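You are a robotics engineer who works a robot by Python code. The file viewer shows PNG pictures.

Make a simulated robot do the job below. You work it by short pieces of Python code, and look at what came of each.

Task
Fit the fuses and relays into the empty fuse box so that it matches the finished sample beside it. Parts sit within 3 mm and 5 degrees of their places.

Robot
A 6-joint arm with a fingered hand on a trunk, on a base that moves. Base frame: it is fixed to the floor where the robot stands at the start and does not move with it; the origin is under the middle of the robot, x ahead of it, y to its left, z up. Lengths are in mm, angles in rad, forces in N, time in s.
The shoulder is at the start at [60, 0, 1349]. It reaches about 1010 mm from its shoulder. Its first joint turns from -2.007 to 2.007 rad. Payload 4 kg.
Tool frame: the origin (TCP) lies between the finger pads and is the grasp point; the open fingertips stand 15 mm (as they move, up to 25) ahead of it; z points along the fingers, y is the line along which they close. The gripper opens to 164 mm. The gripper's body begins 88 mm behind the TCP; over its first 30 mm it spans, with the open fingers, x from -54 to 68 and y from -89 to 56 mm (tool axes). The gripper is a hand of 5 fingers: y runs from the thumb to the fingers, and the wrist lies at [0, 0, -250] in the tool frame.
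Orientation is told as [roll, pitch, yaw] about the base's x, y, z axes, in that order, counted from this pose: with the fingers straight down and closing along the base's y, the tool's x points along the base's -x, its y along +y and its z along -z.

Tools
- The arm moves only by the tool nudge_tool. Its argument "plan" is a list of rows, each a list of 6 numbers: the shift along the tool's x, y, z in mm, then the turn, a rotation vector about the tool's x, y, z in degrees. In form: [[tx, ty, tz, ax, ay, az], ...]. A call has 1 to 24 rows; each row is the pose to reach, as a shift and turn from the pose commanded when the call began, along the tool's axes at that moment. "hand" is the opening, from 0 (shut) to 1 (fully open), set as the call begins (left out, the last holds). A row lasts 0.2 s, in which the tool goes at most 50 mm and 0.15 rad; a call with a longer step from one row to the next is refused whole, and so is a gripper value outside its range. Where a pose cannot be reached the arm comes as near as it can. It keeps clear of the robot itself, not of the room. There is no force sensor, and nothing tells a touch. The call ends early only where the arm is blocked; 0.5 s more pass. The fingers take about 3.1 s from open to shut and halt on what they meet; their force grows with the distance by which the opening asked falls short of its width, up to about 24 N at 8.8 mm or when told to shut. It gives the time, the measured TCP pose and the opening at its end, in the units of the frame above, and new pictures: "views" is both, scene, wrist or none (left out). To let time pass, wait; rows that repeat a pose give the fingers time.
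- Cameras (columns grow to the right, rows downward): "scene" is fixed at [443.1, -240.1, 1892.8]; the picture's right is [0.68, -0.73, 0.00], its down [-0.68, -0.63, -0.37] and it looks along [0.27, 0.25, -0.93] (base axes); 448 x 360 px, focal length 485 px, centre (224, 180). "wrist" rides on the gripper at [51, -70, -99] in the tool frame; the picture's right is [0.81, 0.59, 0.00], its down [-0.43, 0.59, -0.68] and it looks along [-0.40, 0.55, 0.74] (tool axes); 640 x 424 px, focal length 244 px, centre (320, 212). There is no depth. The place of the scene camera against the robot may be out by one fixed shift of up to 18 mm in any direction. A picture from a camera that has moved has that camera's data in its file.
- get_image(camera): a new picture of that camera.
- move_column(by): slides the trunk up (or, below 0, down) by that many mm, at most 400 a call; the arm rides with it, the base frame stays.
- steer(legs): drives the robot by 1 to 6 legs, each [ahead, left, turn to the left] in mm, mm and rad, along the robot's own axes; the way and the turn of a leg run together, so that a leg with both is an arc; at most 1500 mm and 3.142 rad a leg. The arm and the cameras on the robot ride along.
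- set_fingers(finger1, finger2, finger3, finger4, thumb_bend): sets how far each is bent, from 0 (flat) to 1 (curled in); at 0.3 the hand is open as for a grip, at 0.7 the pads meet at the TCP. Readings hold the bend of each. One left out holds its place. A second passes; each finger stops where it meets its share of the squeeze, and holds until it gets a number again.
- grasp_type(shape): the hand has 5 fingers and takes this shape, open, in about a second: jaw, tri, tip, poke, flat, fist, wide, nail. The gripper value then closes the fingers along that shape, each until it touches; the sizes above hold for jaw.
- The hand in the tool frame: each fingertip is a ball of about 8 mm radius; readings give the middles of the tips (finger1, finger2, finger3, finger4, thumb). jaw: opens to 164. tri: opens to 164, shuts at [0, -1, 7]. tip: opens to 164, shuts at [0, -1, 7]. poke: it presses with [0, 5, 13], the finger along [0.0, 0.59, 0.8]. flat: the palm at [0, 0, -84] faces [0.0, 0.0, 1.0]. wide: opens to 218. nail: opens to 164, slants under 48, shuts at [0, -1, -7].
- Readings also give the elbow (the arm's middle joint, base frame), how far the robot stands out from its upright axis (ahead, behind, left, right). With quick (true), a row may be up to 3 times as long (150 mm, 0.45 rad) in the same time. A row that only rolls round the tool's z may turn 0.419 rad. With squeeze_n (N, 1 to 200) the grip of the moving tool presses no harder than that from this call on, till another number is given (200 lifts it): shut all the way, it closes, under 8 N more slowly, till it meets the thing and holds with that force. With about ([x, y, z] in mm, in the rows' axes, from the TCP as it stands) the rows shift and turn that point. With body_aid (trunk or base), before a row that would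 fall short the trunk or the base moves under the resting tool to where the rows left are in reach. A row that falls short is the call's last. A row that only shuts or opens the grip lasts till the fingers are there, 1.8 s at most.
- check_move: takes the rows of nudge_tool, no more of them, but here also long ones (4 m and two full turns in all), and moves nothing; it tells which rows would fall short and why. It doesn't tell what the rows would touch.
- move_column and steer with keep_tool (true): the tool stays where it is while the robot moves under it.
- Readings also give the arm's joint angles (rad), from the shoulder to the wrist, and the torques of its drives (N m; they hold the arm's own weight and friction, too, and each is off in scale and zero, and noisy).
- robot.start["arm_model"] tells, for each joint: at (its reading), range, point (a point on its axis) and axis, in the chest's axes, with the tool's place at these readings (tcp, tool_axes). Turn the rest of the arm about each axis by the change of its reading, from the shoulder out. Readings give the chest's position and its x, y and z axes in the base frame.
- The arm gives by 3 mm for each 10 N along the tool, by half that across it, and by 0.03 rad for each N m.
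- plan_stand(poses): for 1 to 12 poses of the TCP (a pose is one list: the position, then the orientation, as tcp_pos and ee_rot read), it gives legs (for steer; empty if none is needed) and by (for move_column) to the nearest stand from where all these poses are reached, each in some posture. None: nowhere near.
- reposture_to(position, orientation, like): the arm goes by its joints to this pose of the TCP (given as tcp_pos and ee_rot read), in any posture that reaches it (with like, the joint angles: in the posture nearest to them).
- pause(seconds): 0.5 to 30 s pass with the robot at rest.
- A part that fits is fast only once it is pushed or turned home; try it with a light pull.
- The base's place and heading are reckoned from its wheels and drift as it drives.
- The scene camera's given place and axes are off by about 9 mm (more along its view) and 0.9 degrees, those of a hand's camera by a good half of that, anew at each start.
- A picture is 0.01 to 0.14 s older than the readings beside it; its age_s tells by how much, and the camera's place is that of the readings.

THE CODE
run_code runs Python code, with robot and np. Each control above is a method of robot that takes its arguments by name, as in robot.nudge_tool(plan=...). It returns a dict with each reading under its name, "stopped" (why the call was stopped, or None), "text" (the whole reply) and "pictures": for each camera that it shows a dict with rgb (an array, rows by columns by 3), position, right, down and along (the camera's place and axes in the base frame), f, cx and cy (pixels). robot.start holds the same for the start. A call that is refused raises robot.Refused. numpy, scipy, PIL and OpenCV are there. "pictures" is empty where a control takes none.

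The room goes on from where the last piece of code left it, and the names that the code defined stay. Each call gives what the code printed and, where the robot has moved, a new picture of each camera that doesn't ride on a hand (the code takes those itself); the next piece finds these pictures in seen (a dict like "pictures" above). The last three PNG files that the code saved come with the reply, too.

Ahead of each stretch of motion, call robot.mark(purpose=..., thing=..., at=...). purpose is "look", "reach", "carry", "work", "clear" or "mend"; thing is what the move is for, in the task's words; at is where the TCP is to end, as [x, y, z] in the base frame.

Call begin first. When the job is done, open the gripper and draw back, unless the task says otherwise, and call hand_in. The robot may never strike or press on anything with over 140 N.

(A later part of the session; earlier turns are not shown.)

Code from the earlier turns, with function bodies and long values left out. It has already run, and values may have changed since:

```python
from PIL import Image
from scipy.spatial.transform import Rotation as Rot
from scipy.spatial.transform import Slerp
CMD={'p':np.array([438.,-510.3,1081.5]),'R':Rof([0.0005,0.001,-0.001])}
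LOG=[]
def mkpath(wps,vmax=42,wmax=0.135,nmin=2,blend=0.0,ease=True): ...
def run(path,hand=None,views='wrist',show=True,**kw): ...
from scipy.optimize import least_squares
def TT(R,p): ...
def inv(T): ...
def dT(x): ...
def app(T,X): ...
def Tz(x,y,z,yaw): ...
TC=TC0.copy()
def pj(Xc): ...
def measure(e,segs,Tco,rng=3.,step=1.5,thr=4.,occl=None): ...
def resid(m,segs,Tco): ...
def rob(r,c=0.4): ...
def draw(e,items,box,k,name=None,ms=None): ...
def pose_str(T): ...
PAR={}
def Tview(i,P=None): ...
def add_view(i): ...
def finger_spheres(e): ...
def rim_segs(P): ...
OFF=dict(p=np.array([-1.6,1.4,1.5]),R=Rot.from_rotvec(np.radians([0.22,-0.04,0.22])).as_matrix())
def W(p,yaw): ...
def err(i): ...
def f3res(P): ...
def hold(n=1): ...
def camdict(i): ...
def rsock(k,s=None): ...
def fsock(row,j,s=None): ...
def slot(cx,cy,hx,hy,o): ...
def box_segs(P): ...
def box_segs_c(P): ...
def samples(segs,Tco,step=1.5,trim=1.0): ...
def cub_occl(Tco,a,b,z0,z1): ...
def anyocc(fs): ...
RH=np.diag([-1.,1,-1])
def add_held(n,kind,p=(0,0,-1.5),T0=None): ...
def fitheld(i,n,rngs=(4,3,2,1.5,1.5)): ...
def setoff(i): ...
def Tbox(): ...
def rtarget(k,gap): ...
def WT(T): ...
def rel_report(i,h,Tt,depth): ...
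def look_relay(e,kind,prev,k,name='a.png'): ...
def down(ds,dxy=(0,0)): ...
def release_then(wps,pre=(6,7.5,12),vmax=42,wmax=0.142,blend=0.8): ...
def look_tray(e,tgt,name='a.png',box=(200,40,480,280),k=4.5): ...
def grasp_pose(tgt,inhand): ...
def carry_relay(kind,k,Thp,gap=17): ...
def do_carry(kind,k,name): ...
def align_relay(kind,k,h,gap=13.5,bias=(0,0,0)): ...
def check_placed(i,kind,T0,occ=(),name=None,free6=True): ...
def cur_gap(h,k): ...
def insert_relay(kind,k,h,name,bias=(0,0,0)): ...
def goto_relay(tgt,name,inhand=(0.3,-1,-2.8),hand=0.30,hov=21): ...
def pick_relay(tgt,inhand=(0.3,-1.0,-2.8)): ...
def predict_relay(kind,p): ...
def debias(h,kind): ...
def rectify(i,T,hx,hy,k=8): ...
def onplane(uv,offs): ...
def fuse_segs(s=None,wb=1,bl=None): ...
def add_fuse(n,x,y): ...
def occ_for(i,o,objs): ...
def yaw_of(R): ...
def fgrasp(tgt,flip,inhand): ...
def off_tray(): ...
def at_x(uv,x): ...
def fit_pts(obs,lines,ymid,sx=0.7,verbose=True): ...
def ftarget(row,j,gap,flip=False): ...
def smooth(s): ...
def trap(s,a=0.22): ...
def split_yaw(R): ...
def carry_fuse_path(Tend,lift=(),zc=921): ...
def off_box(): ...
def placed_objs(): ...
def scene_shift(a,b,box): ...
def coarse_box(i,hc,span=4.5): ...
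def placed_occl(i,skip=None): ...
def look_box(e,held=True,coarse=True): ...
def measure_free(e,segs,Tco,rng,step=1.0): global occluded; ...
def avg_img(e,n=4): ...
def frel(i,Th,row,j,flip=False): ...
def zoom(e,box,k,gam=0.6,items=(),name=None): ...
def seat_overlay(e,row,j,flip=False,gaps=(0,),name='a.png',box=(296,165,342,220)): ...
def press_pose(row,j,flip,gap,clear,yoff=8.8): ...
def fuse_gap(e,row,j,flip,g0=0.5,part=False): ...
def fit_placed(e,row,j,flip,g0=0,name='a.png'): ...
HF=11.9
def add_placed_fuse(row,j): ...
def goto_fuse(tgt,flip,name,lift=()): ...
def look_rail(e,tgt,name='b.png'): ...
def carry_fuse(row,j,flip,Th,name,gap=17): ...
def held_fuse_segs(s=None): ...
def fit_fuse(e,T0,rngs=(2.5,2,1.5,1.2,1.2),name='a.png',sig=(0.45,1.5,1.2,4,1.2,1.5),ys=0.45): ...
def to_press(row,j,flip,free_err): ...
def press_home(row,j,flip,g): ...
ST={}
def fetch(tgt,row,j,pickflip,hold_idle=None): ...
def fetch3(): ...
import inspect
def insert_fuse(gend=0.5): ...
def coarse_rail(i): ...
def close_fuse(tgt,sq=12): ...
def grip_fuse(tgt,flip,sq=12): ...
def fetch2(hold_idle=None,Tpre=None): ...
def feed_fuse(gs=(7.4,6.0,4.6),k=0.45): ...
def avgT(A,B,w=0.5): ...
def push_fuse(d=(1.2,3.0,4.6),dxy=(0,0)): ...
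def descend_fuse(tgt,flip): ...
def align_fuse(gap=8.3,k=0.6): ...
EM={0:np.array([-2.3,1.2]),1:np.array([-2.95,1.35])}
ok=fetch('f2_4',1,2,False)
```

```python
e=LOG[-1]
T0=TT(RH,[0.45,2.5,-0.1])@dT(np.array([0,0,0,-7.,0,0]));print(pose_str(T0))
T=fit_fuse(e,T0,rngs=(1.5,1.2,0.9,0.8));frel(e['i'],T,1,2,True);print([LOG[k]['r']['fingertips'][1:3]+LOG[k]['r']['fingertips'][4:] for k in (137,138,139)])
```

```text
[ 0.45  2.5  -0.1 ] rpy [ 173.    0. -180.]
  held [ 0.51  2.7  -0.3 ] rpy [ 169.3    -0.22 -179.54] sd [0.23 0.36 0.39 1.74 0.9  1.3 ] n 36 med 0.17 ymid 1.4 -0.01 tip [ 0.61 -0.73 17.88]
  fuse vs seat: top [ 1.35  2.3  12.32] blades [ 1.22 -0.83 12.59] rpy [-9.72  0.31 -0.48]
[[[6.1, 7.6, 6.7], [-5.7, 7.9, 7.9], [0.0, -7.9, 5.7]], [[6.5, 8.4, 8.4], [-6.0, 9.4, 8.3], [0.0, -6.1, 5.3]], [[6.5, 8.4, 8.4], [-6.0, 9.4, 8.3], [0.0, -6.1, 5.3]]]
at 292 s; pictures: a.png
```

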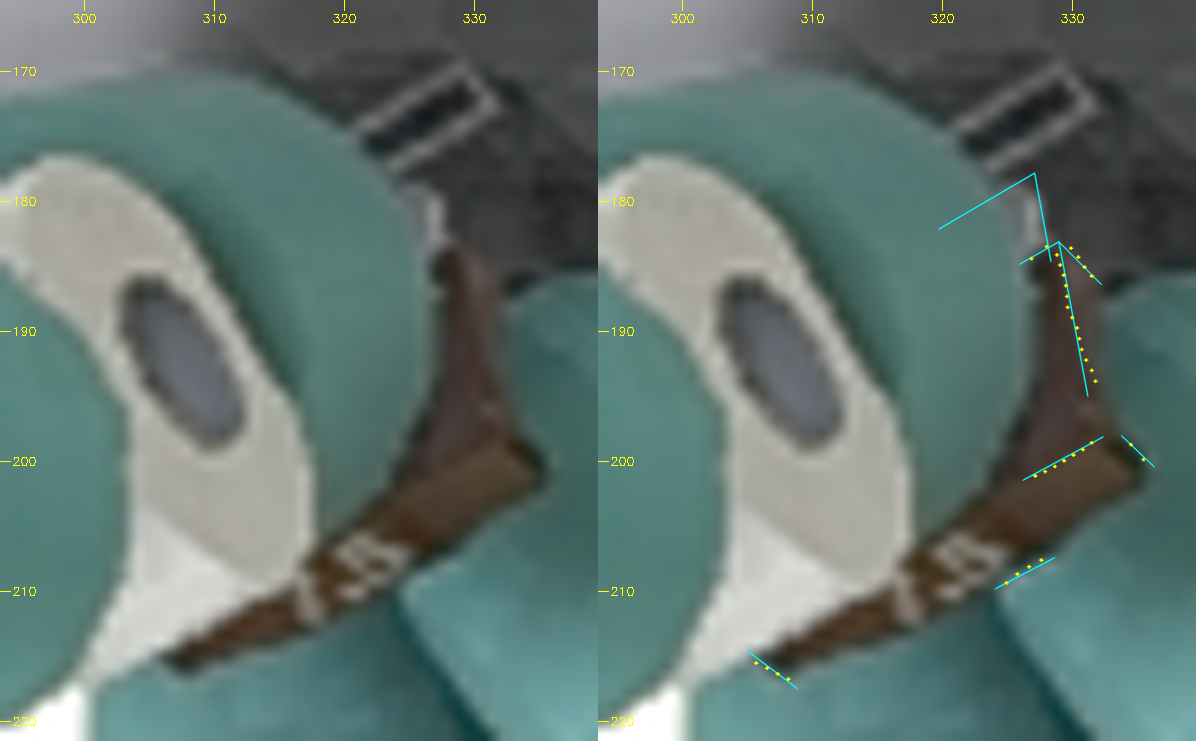

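```python
def about_tip(T,a): return T@Tz(0,0,-18.5,0)@dT(np.array([0,0,0,a,0,0.]))@Tz(0,0,18.5,0)
Ttrue=T.copy();ST['Th']=about_tip(T,3.0);print(pose_str(ST['Th']))
row,j,flip=1,2,True
setoff(LOG[-1]['i']);OFF['p'][:2]=EM[row]+0.6*(OFF['p'][:2]-EM[row])
e=run(mkpath([WT(ftarget(row,j,8.8,flip)@inv(ST['Th']))],wmax=0.06,nmin=3),show=False);look_box(e)
frel(e['i'],Ttrue,row,j,flip)
T=fit_fuse(e,Ttrue,rngs=(1.5,1.2,0.9,0.8));frel(e['i'],T,row,j,flip);print(e['r']['fingertips'])
b=(314,166,338,200);C=inv(Tview(e['i'])@TC)@ftarget(row,j,(inv(ftarget(row,j,0,flip))@Tview(e['i'])@ST['Th'])[2,3],flip)
Image.fromarray(np.hstack([zoom(e,b,24,.65),zoom(e,b,24,.65,[(fuse_segs(bl=PAR['bl']),C,(0,255,0))])])).save('b.png')
```

```text
[ 0.52  1.74 -0.46] rpy [ 172.3    -0.22 -179.54]
  fits {'box': (347, 0.26), 'P_r1': (86, 0.09), 'P_f00': (138, 0.11), 'P_f01': (103, 0.23), 'P_f02': (90, 0.32), 'P_f03': (80, 0.16), 'P_f04': (64, 0.39)}
  v [ 0.31  0.21 -0.74 -0.05  0.1   0.12] arm err [-3.65  0.73  2.77] [0.12 0.07 0.21]
  fuse vs seat: top [0.13 1.31 8.38] blades [0.18 0.32 8.4 ] rpy [-3.05 -0.16 -0.01]
  held [ 0.48  2.37 -0.38] rpy [ 171.18   -0.22 -179.75] sd [0.23 0.38 0.38 1.53 0.87 1.32] n 35 med 0.15 ymid 1.4 0.1 tip [ 0.57 -0.47 17.9 ]
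  fuse vs seat: top [0.16 0.97 8.41] blades [0.22 0.59 8.42] rpy [-1.17 -0.18  0.2 ]
[[109.4, -35.9, -9.5], [6.5, 8.4, 8.4], [-6.0, 9.4, 8.3], [-111.5, -36.4, -10.0], [0.0, -6.1, 5.3]]
at 293 s; pictures: scene, a.png, b.png
```

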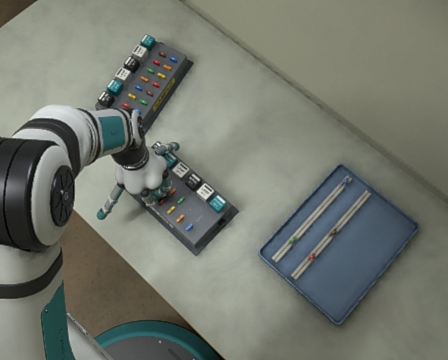

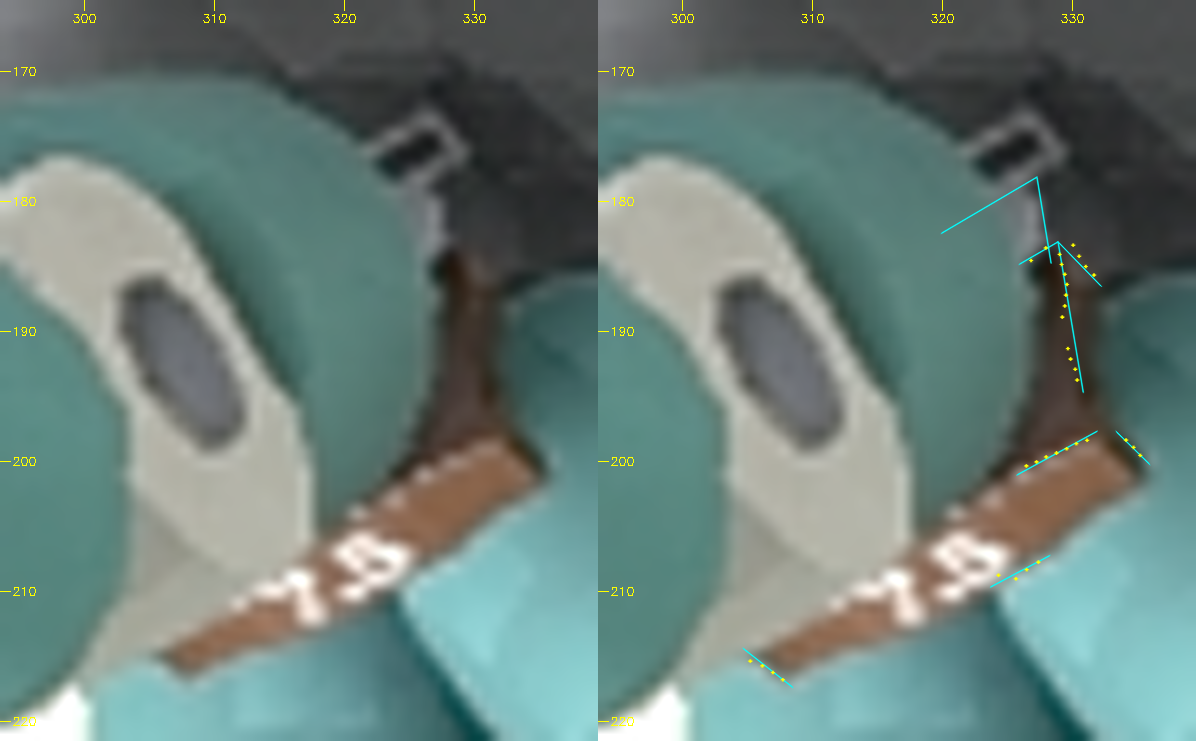

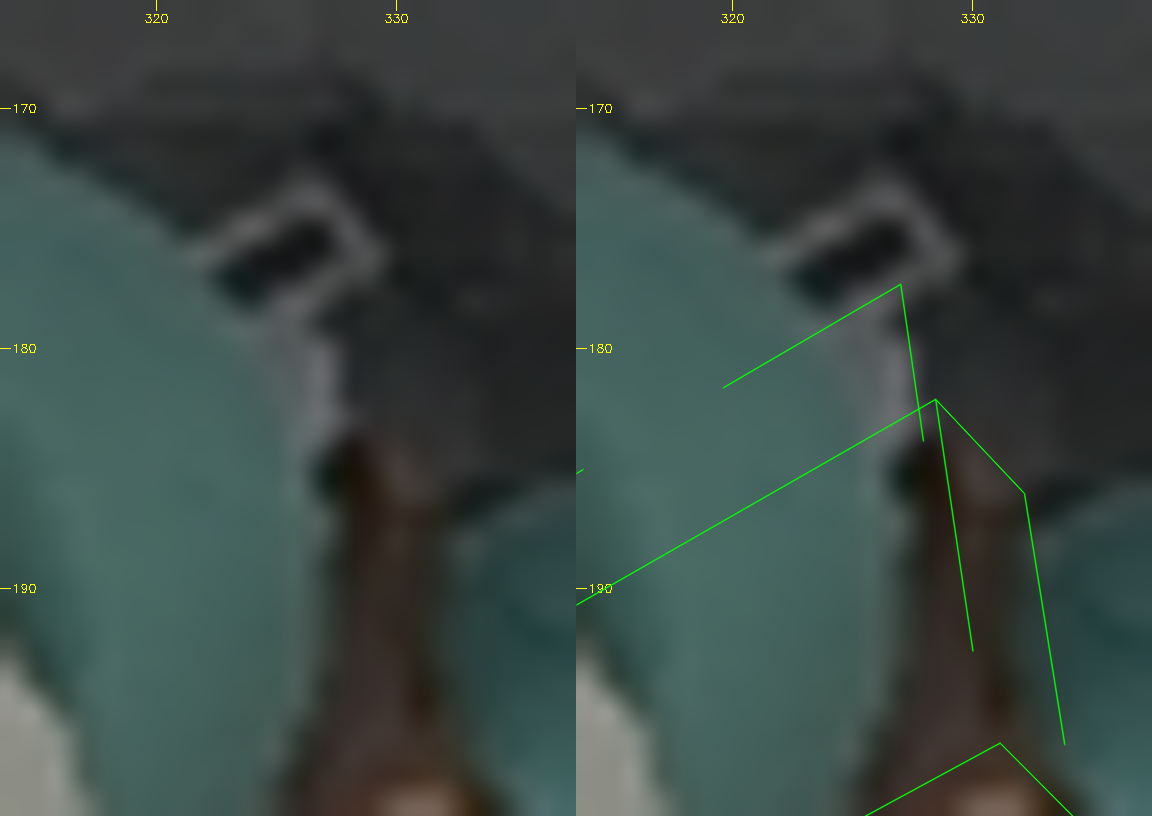

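```python
ST['Th']=about_tip(T,1.0)
src=inspect.getsource(feed_fuse).replace("fit_fuse(e,TT(RH,Th[:3,3]),","fit_fuse(e,Th,");exec(src)
src=inspect.getsource(push_fuse).replace("fit_fuse(e,TT(RH,Th[:3,3]-[0,0,0.8]),","fit_fuse(e,TT(Th[:3,:3],Th[:3,3]-[0,0,0.8]),");exec(src)
EM[1]=np.array([-3.3,1.0])
g=feed_fuse(gs=(7.4,6.0,4.6),k=0.75);print(g)
```

```text
fits {'box': (337, 0.27), 'P_r1': (68, 0.11), 'P_f00': (141, 0.11), 'P_f01': (105, 0.19), 'P_f02': (91, 0.4), 'P_f03': (80, 0.19), 'P_f04': (60, 0.37)}
  v [-0.07  0.42 -0.27 -0.04  0.06  0.13] arm err [-3.7   0.68  4.35] [-0.14 -0.08  0.43]
  fed: tool over box 17.38 tips [[109.4, -35.9, -9.5], [6.5, 8.4, 8.4], [-6.0, 9.4, 8.3], [-111.5, -36.4, -10.0], [0.0, -6.1, 5.3]] tau [-19.98, -6.53] [-18.56, -6.84]
  fuse vs seat: top [0.13 0.12 6.2 ] blades [0.08 0.2  6.2 ] rpy [0.26 0.15 0.22]
  held [ 0.53  2.38 -0.74] rpy [ 172.08    0.1  -179.59] sd [0.23 0.36 0.39 1.49 0.89 1.31] n 36 med 0.11 ymid 1.4 0.03 tip [ 0.52 -0.17 17.58]
  fuse vs seat: top [0.08 0.4  6.55] blades [0.13 0.45 6.55] rpy [ 0.16 -0.14  0.01]
6.374181036060428
at 294 s; pictures: scene, b.png
```

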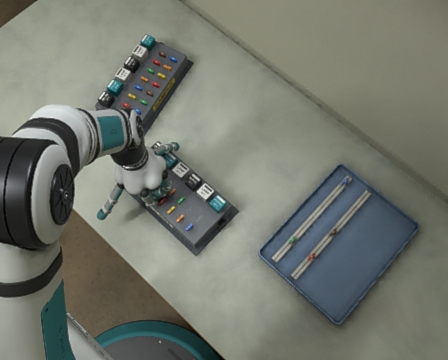

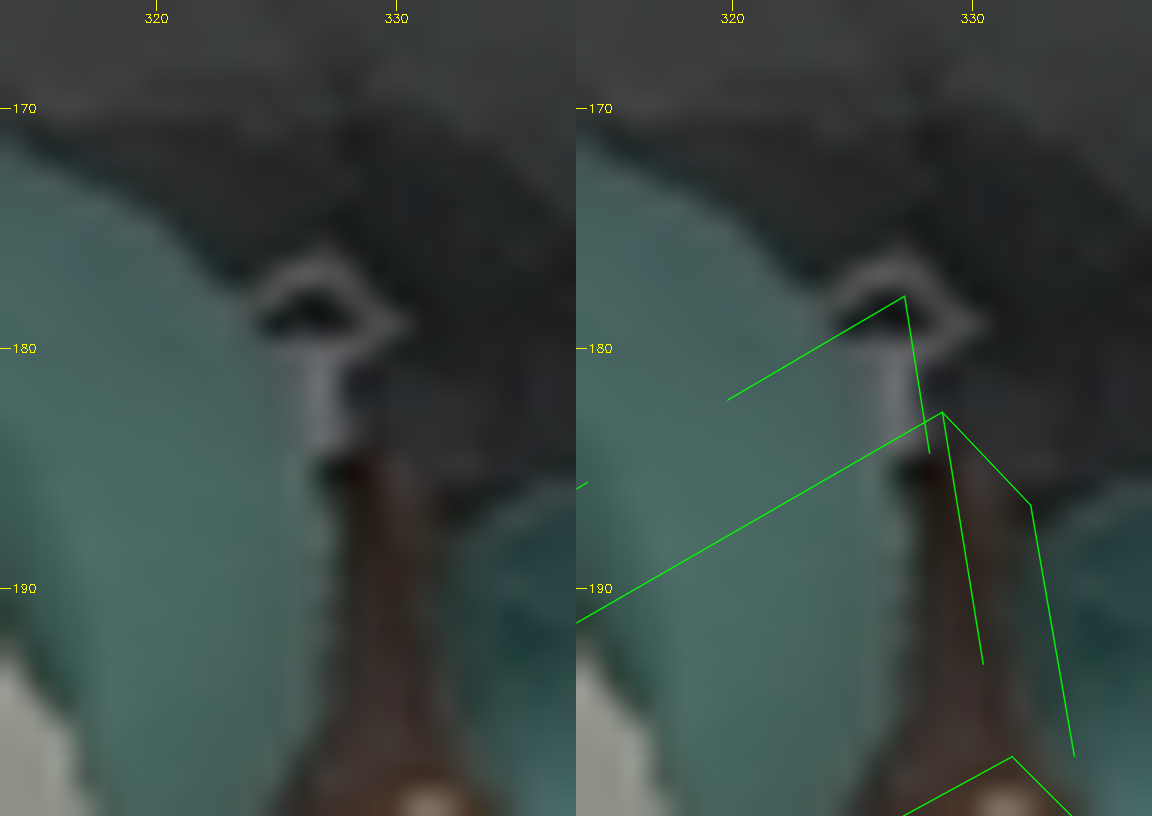

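```python
def nudge_in(dxy,zs=(1.3,1.5,0.3,-0.5)):
    row,j,flip,name=[ST[k_] for k_ in('row','j','flip','name')];Th=ST['Th']
    w=ftarget(row,j,0,flip)[:3,:3]@np.r_[dxy,0];p=CMD['p'].copy()
    e=run([(p+w*(0.5 if n==0 else 1)+[0,0,z],CMD['R'].copy()) for n,z in enumerate(zs)],show=False);look_box(e);i=e['i']
    print('  fed: tool over box',round(Tview(i)[2,3]-PAR['box'][2],2),'tips',e['r']['fingertips'],'tau',e['r']['joint torques'][1:4:2])
    D=frel(i,Th,row,j,flip);T=fit_fuse(e,Th,rngs=(2,1.2,0.9,0.8),name=None);D2=frel(i,T,row,j,flip)
    b=(314,166,338,200);C=inv(Tview(i)@TC)@ftarget(row,j,D[2,3],flip)
    Image.fromarray(np.hstack([zoom(e,b,24,.65),zoom(e,b,24,.65,[(fuse_segs(bl=PAR['bl']),C,(0,255,0))])])).save('b.png')
    return (D[2,3]+D2[2,3])/2
g=nudge_in((-0.1,-0.75));print(g)
```

```text
fits {'box': (326, 0.27), 'P_r1': (69, 0.11), 'P_f00': (141, 0.13), 'P_f01': (104, 0.21), 'P_f02': (91, 0.35), 'P_f03': (77, 0.2), 'P_f04': (57, 0.35)}
  v [ 0.32  0.43  0.11 -0.06  0.06  0.13] arm err [-3.49  0.2   4.09] [-0.15 -0.04  0.42]
  fed: tool over box 16.62 tips [[109.4, -35.9, -9.5], [6.5, 8.4, 8.4], [-6.0, 9.4, 8.3], [-111.5, -36.4, -10.0], [0.0, -6.1, 5.3]] tau [-18.66, -7.51]
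  fuse vs seat: top [-0.19 -0.16  5.43] blades [-0.23 -0.07  5.43] rpy [0.27 0.12 0.21]
  held [ 0.57  2.27 -0.94] rpy [ 172.88    0.2  -179.73] sd [0.24 0.37 0.41 1.53 0.92 1.32] n 37 med 0.21 ymid 1.4 0.06 tip [ 0.52 -0.03 17.42]
  fuse vs seat: top [-0.28 -0.01  5.96] blades [-0.18  0.3   5.97] rpy [ 0.97 -0.29  0.13]
5.696207966150968
at 295 s; pictures: scene, b.png
```

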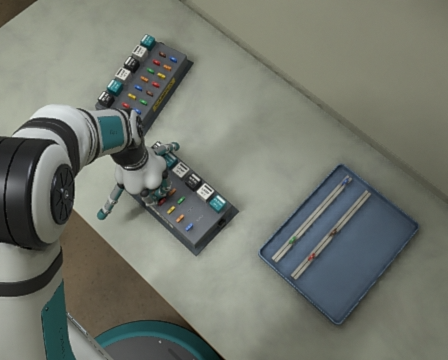

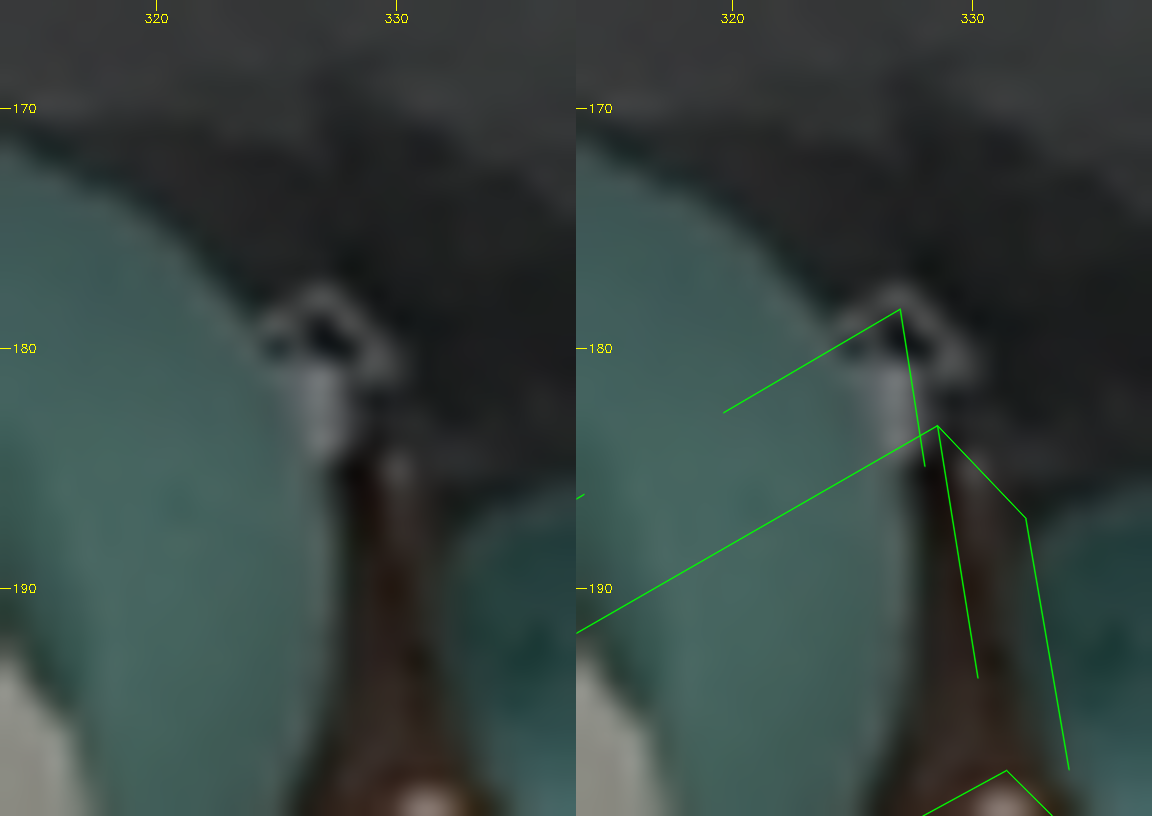

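```python
g=push_fuse(d=(1.2,3.0,4.7),dxy=(-0.1,0.25));print(g)
```

```text
fits {'box': (315, 0.27), 'P_r1': (53, 0.06), 'P_f00': (142, 0.12), 'P_f01': (118, 0.23), 'P_f02': (92, 0.31), 'P_f14': (6, 0.11), 'P_f03': (75, 0.2), 'P_f04': (54, 0.25)}
  v [ 1.16 -0.24 -0.9  -0.02  0.07  0.1 ] arm err [-2.87  0.69  6.36] [-0.24 -0.07  0.41]
  pushed: tool over box 14.19 tips [[109.4, -35.9, -9.5], [5.7, 10.2, 8.3], [-6.2, 10.0, 7.3], [-111.5, -36.4, -10.0], [-0.5, -5.0, 5.2]] tau [-15.72, -6.5]
  held [-0.41  2.8  -0.75] rpy [173.23   0.1  179.65] sd [0.24 0.38 0.41 1.92 0.92 1.34] n 33 med 0.34 ymid 2.55 0.61 tip [-0.45  0.62 17.62]
  fuse vs seat: top [ 0.19 -0.2   3.42] blades [0.26 0.25 3.43] rpy [ 1.41 -0.25  0.74]
3.424960306360641
at 296 s; pictures: scene, c.png
```

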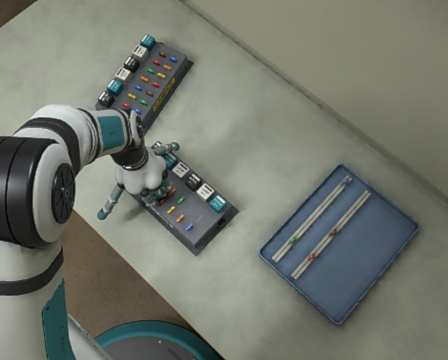

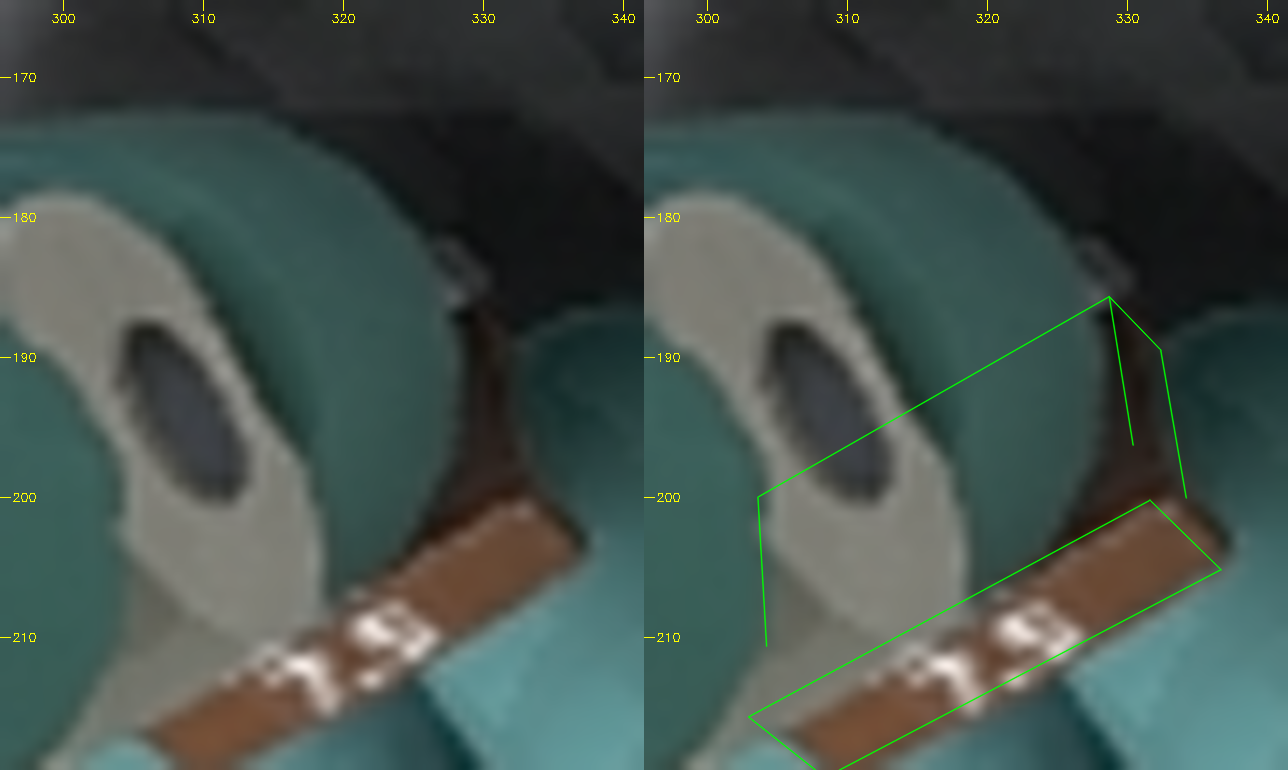

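```python
def to_press(row,j,flip,free_err):
    tp=np.array(LOG[-1]['r']['fingertips']);ymid=(tp[4,1]+(tp[1,1]+tp[2,1])/2)/2
    OFF['p']=np.array(free_err[0]);OFF['R']=Rot.from_rotvec(np.radians(free_err[1])).as_matrix()
    pt,Rt=WT(press_pose(row,j,flip,4.0,2.6,10.5));p0,R_0=CMD['p'].copy(),CMD['R'].copy()
    u=R_0[:,1].copy();u[2]=0;u*=(ymid+0.7)/np.linalg.norm(u);print('  centring',u)
    sl=Slerp([0,1],Rot.from_matrix([R_0,Rt]));H=pt[2]-p0[2];p1=p0+u
    path=[(p0+0.5*u+[0,0,2.7],R_0),(p1+[0,0,4.5],R_0),(p1+[0,0,13],R_0),(p1+[0,0,H-0.5],sl([0.4]).as_matrix()[0]),(np.r_[(p1+(pt-p1)*0.55)[:2],pt[2]+0.5],sl([0.85]).as_matrix()[0]),(pt,Rt)]
    e=run(path,hand=0.07,show=False);look_box(e);print('  bend',e['r']['bend'],e['r']['fingertips'][1:3])
    print('  seat in tool',pose_str(inv(Tview(e['i']))@ftarget(row,j,0,flip)))
    return fit_placed(e,row,j,flip,3.7)
x=to_press(1,2,True,ST['free'])
```

```text
centring [-0.04 -3.25  0.  ]
  fits {'box': (360, 0.22), 'P_r1': (92, 0.09), 'P_r2': (34, 0.39), 'P_f00': (98, 0.16), 'P_f01': (86, 0.18), 'P_f02': (78, 0.18), 'P_f03': (71, 0.21), 'P_f04': (56, 0.35)}
  v [-1.16  0.15 -0.74 -0.08  0.15  0.1 ] arm err [-3.35  0.88  3.25] [ 0.1  -0.24  0.3 ]
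  bend [0.0, 0.67, 0.67, 0.0, 0.67] [[8.1, 10.2, 6.8], [-7.6, 11.4, 6.6]]
  seat in tool [-0.35 10.57 21.58] rpy [ 179.98    0.31 -179.91]
  placed: base [ 0.07 -0.    1.91] rot [-2.19 -0.68  0.63] top [-0.07  0.45  1.9 ] sd [0.23 0.24 0.6  5.11 2.65 1.66] 26
at 298 s; pictures: scene, a.png
```

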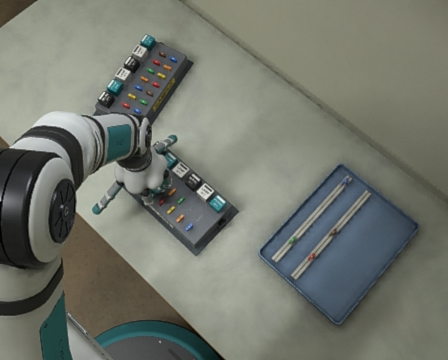

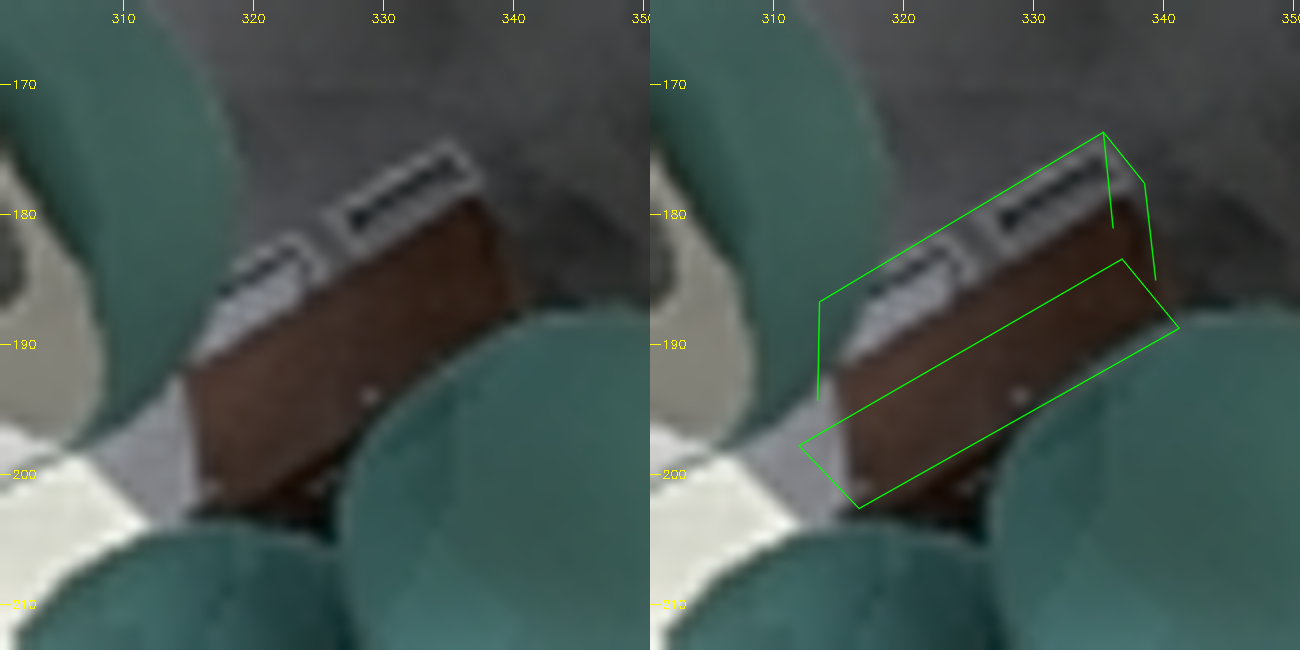

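```python
def fit_lean(e,row,j,flip,x0,name='a.png'):
    i=e['i'];avg_img(e);Ts=ftarget(row,j,0,flip);C=inv(Tview(i)@TC)@Ts;x=np.array(x0,float);segs=fuse_segs(bl=PAR['bl']);sig=np.array([.4,.3,9,20,2,2])
    sub=e['im'][170:210,305:345];g=np.clip(255*(e['im']/np.percentile(sub,90))**0.6*0.7,0,400).astype(np.float32);eg=dict(im=g,r=e['r'],pic=dict(rgb=np.clip(g,0,255).astype(np.uint8)))
    mk=lambda x:Tz(0,0,-HF,0)@dT(np.r_[x[:2],0,x[3:]])@Tz(0,0,HF+x[2],0)
    s0=fuse_segs()
    for rg in (1.5,1.2,1.0):
        m=measure(dict(e,im=g),s0,C@mk(x),rg,step=1,thr=2.5)
        s=least_squares(lambda x:np.r_[rob(resid(m,s0,C@mk(x)),max(.35,rg/4))/.5,x/sig],x);x=s.x
    print('  lean fit',x,'top',app(mk(x),[0,0,0]),'sd',np.sqrt(np.diag(np.linalg.inv(s.jac.T@s.jac))),len(m['t']),round(2*s.cost,1))
    uv=pj(app(C,[0,0,-4])).astype(int);b=(uv[0]-22,uv[1]-22,uv[0]+22,uv[1]+25)
    Image.fromarray(np.hstack([draw(eg,[],b,14),draw(eg,[(segs,C@mk(x),(0,255,255))],b,14,None,[m])])).save(name)
    return x
x=fit_lean(LOG[-1],1,2,True,[0,0,4.8,-8,0,0])
```

```text
lean fit [ -0.11   0.03   4.41 -11.64  -0.69   0.42] top [-0.32  3.32  4.08] sd [0.34 0.3  0.81 6.74 1.7  1.52] 25 1.9
at 298 s; pictures: a.png
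```

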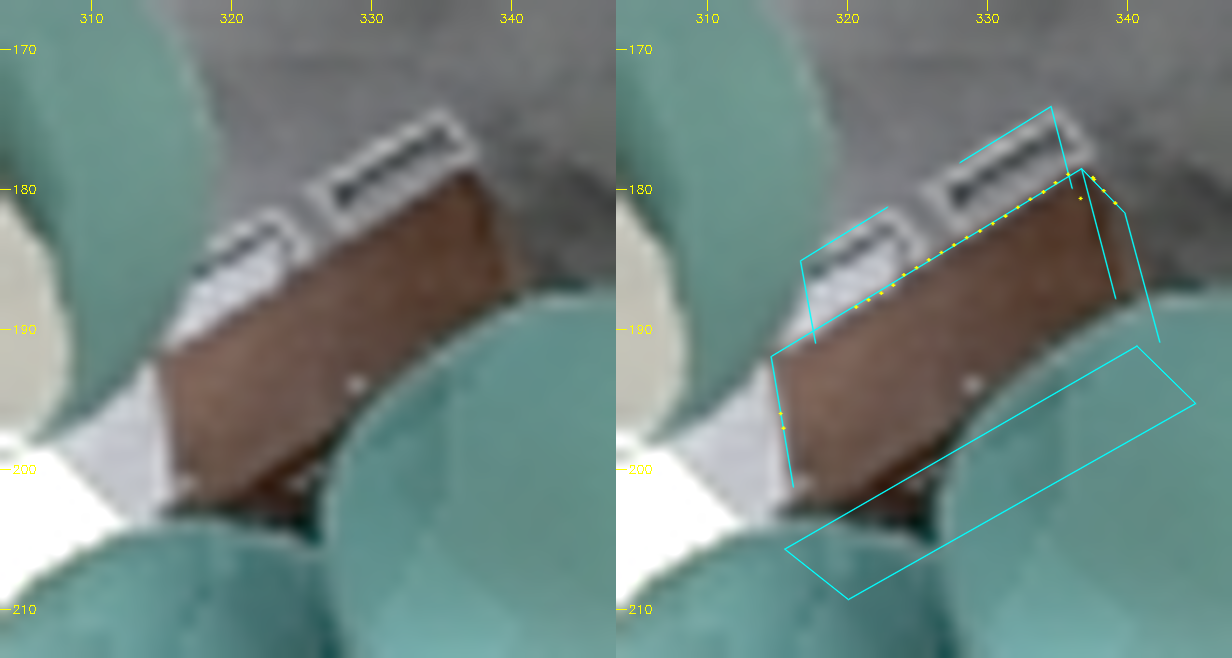

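```python
def press_home(row,j,flip,g,lean=0.0):
    e=LOG[-1];setoff(e['i']);tp=np.array(e['r']['fingertips']);yt=0.5*11.4+0.5*(tp[1,1]+tp[2,1])/2
    def pose(h,dy): return WT(ftarget(row,j,0,flip)@inv(TT(RH,[0,yt-0.8-dy,h-HF])))
    h0=Tview(e['i'])[2,3]-PAR['box'][2]
    if abs(lean)<0.5: path=[pose(h0-2,0),pose(28,0.2),pose(24,0.8),pose(21,1.3),pose(18.8,1.6)]
    else: path=[pose(h0-0.7,lean),pose(30.3,lean),pose(28.5,0.2+0.5*lean),pose(26.5,0.4+0.1*lean),pose(24,0.8),pose(21,1.3),pose(18.8,1.6)]
    e=run(path,show=False);look_box(e);i=e['i']
    print('  pressed: tool over box',round(Tview(i)[2,3]-PAR['box'][2],2),'tips',e['r']['fingertips'][1:3],'tau',e['r']['joint torques'][1:4:2],'gap',fuse_gap(e,row,j,flip))
    seat_overlay(e,row,j,flip,gaps=(0,),box=(306,165,352,220),name='b.png')
press_home(1,2,True,4.7,lean=2.1)
```

```text
fits {'box': (317, 0.22), 'P_r1': (100, 0.09), 'P_f00': (113, 0.21), 'P_f01': (91, 0.19), 'P_f02': (83, 0.29), 'P_f03': (75, 0.11), 'P_f04': (53, 0.36)}
  v [ 1.25  0.07  0.75 -0.01  0.06  0.11] arm err [-3.36  1.59  9.22] [-0.   -0.25  0.23]
  pressed: tool over box 24.77 tips [[6.7, 10.3, 6.0], [-8.6, 10.5, 6.2]] tau [-12.66, -3.61] gap [ 0.01  0.   -0.52]
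at 300 s; pictures: scene, b.png
```

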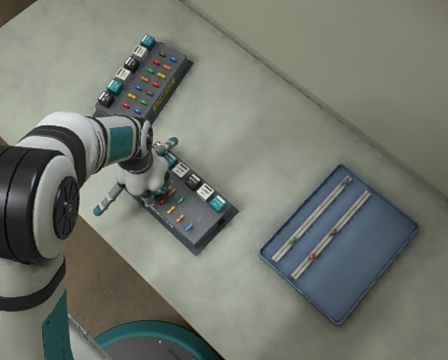

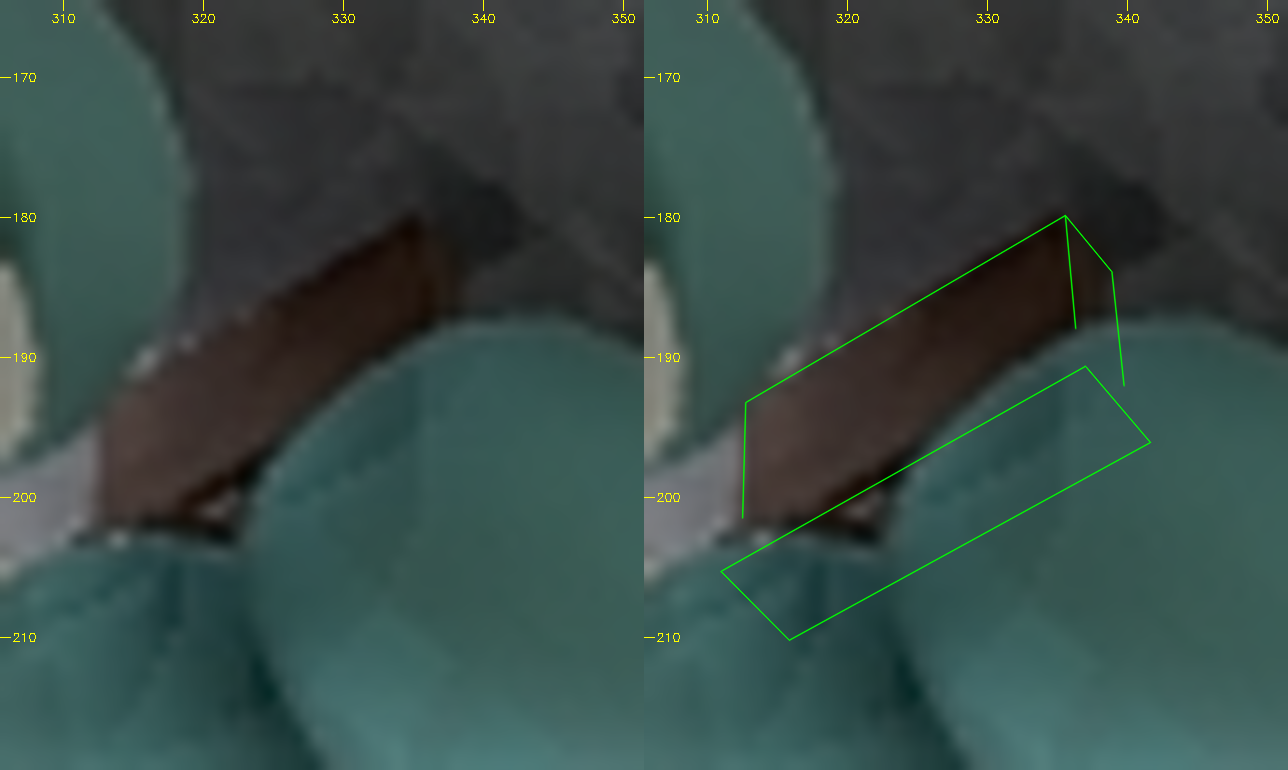

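```python
add_placed_fuse(1,2)
ok=fetch('f2_1',0,5,True);print(ok)
```

```text
#146 cmd [ 753.86 -220.31  866.46]
t 303.2 stop None tcp [750.5, -220.5, 868.1] rot [-0.001, 0.0, 3.131] w 19.2
  tips [[112.9, -36.1, -11.2], [9.8, 14.0, 6.6], [-9.8, 13.6, 7.4], [-112.4, -37.7, -11.5], [0.3, -17.6, 6.2]] bend [0.0, 0.65, 0.66, 0.0, 0.65]
  q [0.152, 0.757, 0.0, 1.817, 0.003, 0.567, 1.426] tau [1.17, -22.06, -1.55, -6.07, 0.07, -0.02, 0.12] chest [177.6, -141.5, 1208.5] base [173.7, -143.3, 0.002]
16
  fits {'f1_1': (73, 0.35), 'f2_1': (48, 0.31), 'f2_3': (103, 0.14), 'r1': (120, 0.05), 'r2': (129, 0.07)}
  v [ 1.2   0.12 -0.58  0.04 -0.05 -0.16] arm err [-1.69 -0.47  1.61] [0.13 0.14 0.48]
  target in tool [-0.48 -0.64 18.31] rpy [179.93   0.09   0.28]
  fits {'f1_1': (72, 0.37), 'f2_1': (76, 0.3), 'f2_3': (129, 0.15), 'r1': (111, 0.05), 'r2': (136, 0.07)}
  v [ 1.16  0.76  0.27  0.08 -0.01 -0.17] arm err [-2.11 -0.44  2.84] [0.23 0.25 0.26]
  target in tool [ 0.56 -0.88  3.63] rpy [179.89   0.11  -0.22]
  tips [[104.5, -33.6, -3.4], [7.0, 5.9, 7.5], [-6.6, 5.8, 7.3], [-102.8, -34.3, -1.8], [-0.2, -8.9, 5.7]]
  held [ 0.33 -1.46  1.42] rpy [ 178.63   -0.47 -180.  ] sd [0.24 0.32 0.5  1.6  0.88 1.29] n 36 med 0.18 ymid -1.53 0.06 tip [ 0.48 -1.91 19.92]
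#149 cmd [650.42  44.99 890.48]
t 311.1 stop None tcp [647.3, 45.1, 894.2] rot [0.018, -0.001, -0.01] w 1.8
  tips [[89.1, -29.0, 5.0], [7.0, 5.9, 7.5], [-6.6, 5.8, 7.3], [-98.7, -31.8, 1.2], [-0.2, -8.9, 5.7]] bend [0.27, 0.7, 0.7, 0.17, 0.69]
  q [-0.415, 0.576, 0.0, 2.077, 0.038, 0.48, -1.18] tau [1.45, -18.74, -2.01, -6.24, 0.31, 0.1, 0.15] chest [176.2, -140.0, 1208.5] base [173.7, -143.3, 0.002]
  fits {'box': (310, 0.3), 'P_r0': (20, 0.32), 'P_r1': (15, 0.12), 'P_r3': (37, 0.09), 'P_f16': (99, 0.13), 'P_f15': (86, 0.19), 'P_f14': (78, 0.11), 'P_f13': (64, 0.29), 'P_f12': (44, 0.29)}
  v [-0.45  0.12 -0.95  0.06  0.08  0.01] arm err [-2.61  1.29  4.23] [ 0.03 -0.02  0.34]
  held [ 0.51 -1.47  0.41] rpy [-179.99    0.82  179.63] sd [0.25 0.33 0.49 1.46 0.97 1.24] n 37 med 0.17 ymid -1.53 -0.06 tip [ 0.24 -1.46 18.91]
  fuse vs seat: top [-0.29  0.46 14.14] blades [-0.02  0.78 14.15] rpy [ 0.98 -0.85  0.45]
True
at 311 s; pictures: scene, b.png, c.png, a.png
```

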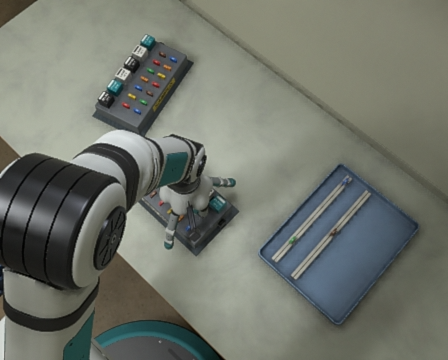

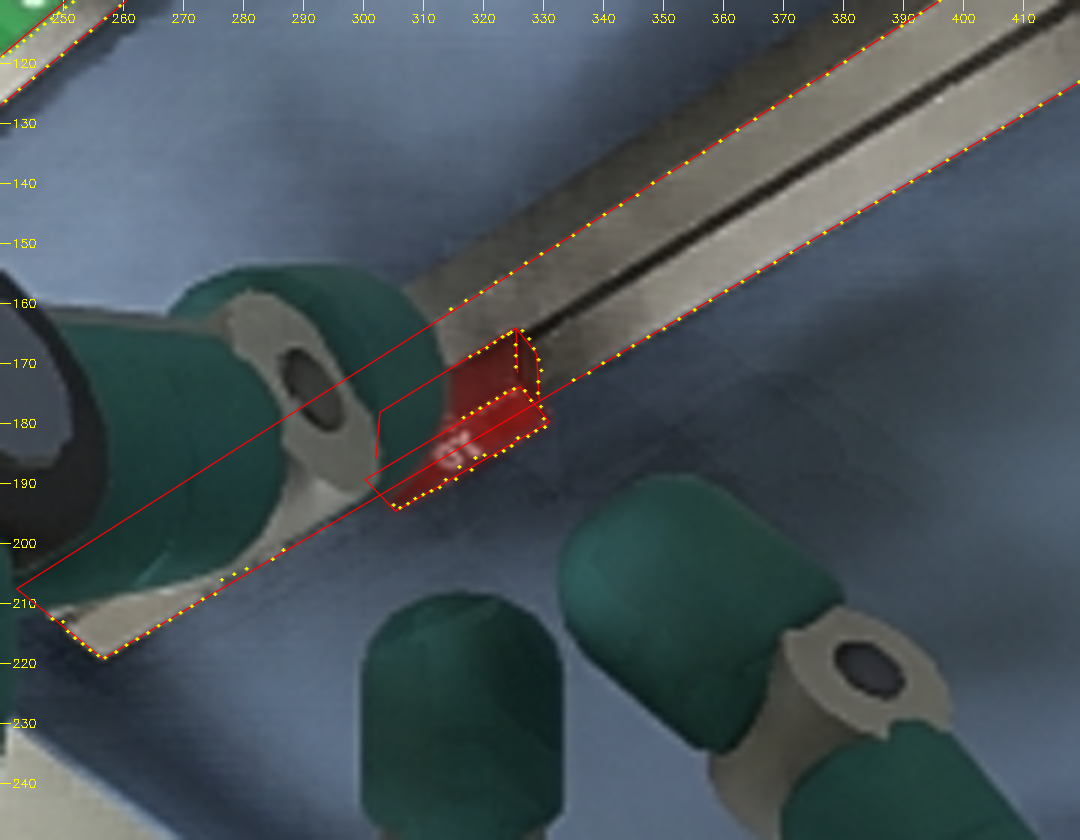

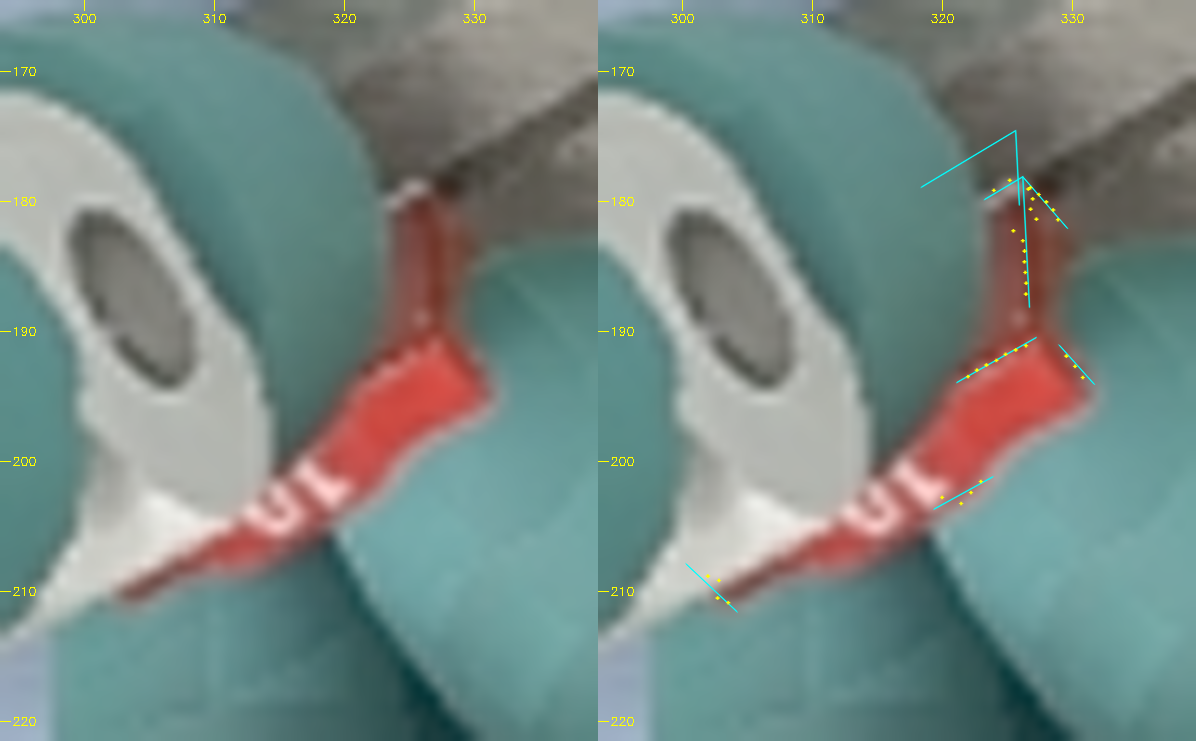

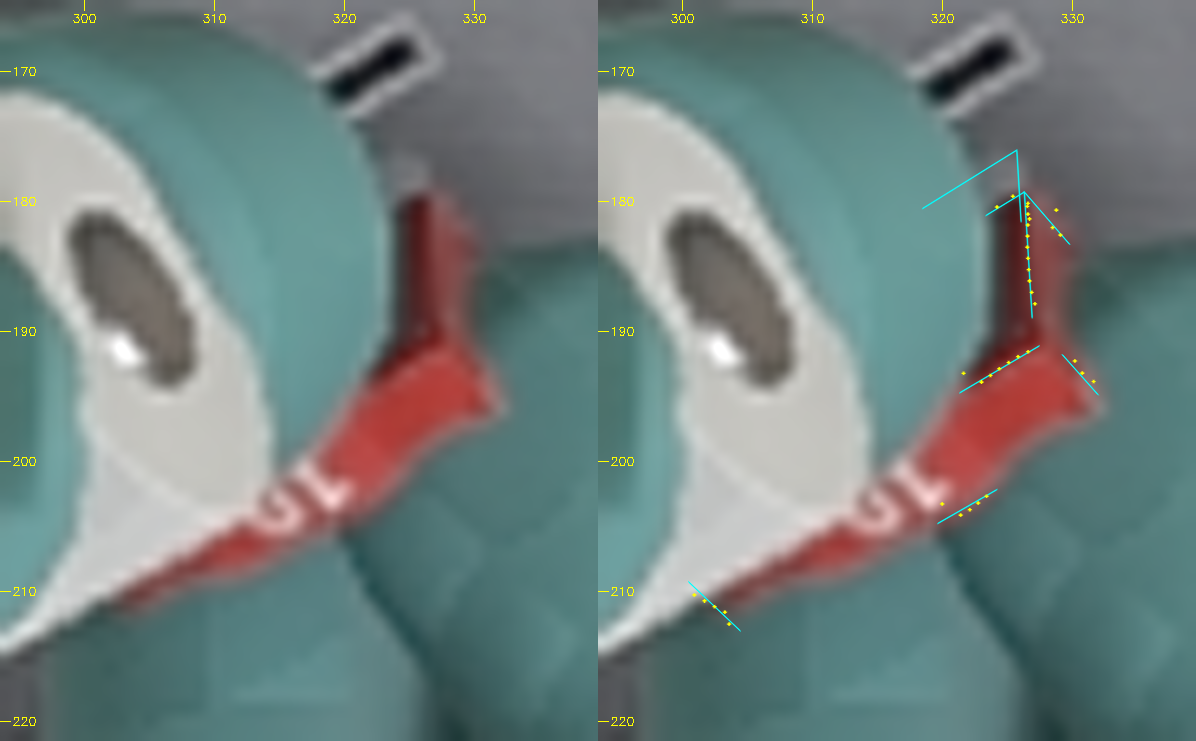

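```python
src=inspect.getsource(align_fuse).replace(";Th=ST['Th']",";OFF['p'][2]=3.0+0.4*(OFF['p'][2]-3.0);Th=ST['Th']",1).replace("fit_fuse(e,TT(RH,[ST['Tpre'][0,3],Th[1,3],Th[2,3]]),","fit_fuse(e,avgT(Th,TT(RH,[ST['Tpre'][0,3],Th[1,3],Th[2,3]]),0.4),");exec(src)
ST['Th']=avgT(ST['Th'],TT(RH,[0.5,-1.5,0.7]),0.4)
align_fuse(gap=8.4)
```

```text
fits {'box': (291, 0.29), 'P_r0': (20, 0.22), 'P_r1': (16, 0.31), 'P_r3': (38, 0.09), 'P_f16': (100, 0.16), 'P_f15': (88, 0.17), 'P_f14': (77, 0.11), 'P_f03': (8, 0.08), 'P_f13': (55, 0.31), 'P_f12': (36, 0.31)}
  v [-1.4  -0.29 -0.28  0.06  0.02 -0.01] arm err [-3.09  1.49  3.51] [-0.09 -0.11  0.32]
  fuse vs seat: top [-0.57  0.35  8.42] blades [-0.54  0.31  8.42] rpy [-0.11 -0.1  -0.02]
  held [ 0.79 -1.43  0.54] rpy [179.23  -0.2  179.19] sd [0.24 0.34 0.53 1.45 0.92 1.25] n 36 med 0.22 ymid -1.53 -0.02 tip [ 0.85 -1.68 19.04]
  fuse vs seat: top [-0.86  0.4   8.4 ] blades [-1.05  0.11  8.4 ] rpy [-0.88  0.6   0.57]
[[89.1, -29.0, 5.0], [7.0, 5.9, 7.5], [-6.6, 5.8, 7.3], [-98.7, -31.8, 1.2], [-0.2, -8.9, 5.7]]
at 312 s; pictures: scene, a.png, b.png
```

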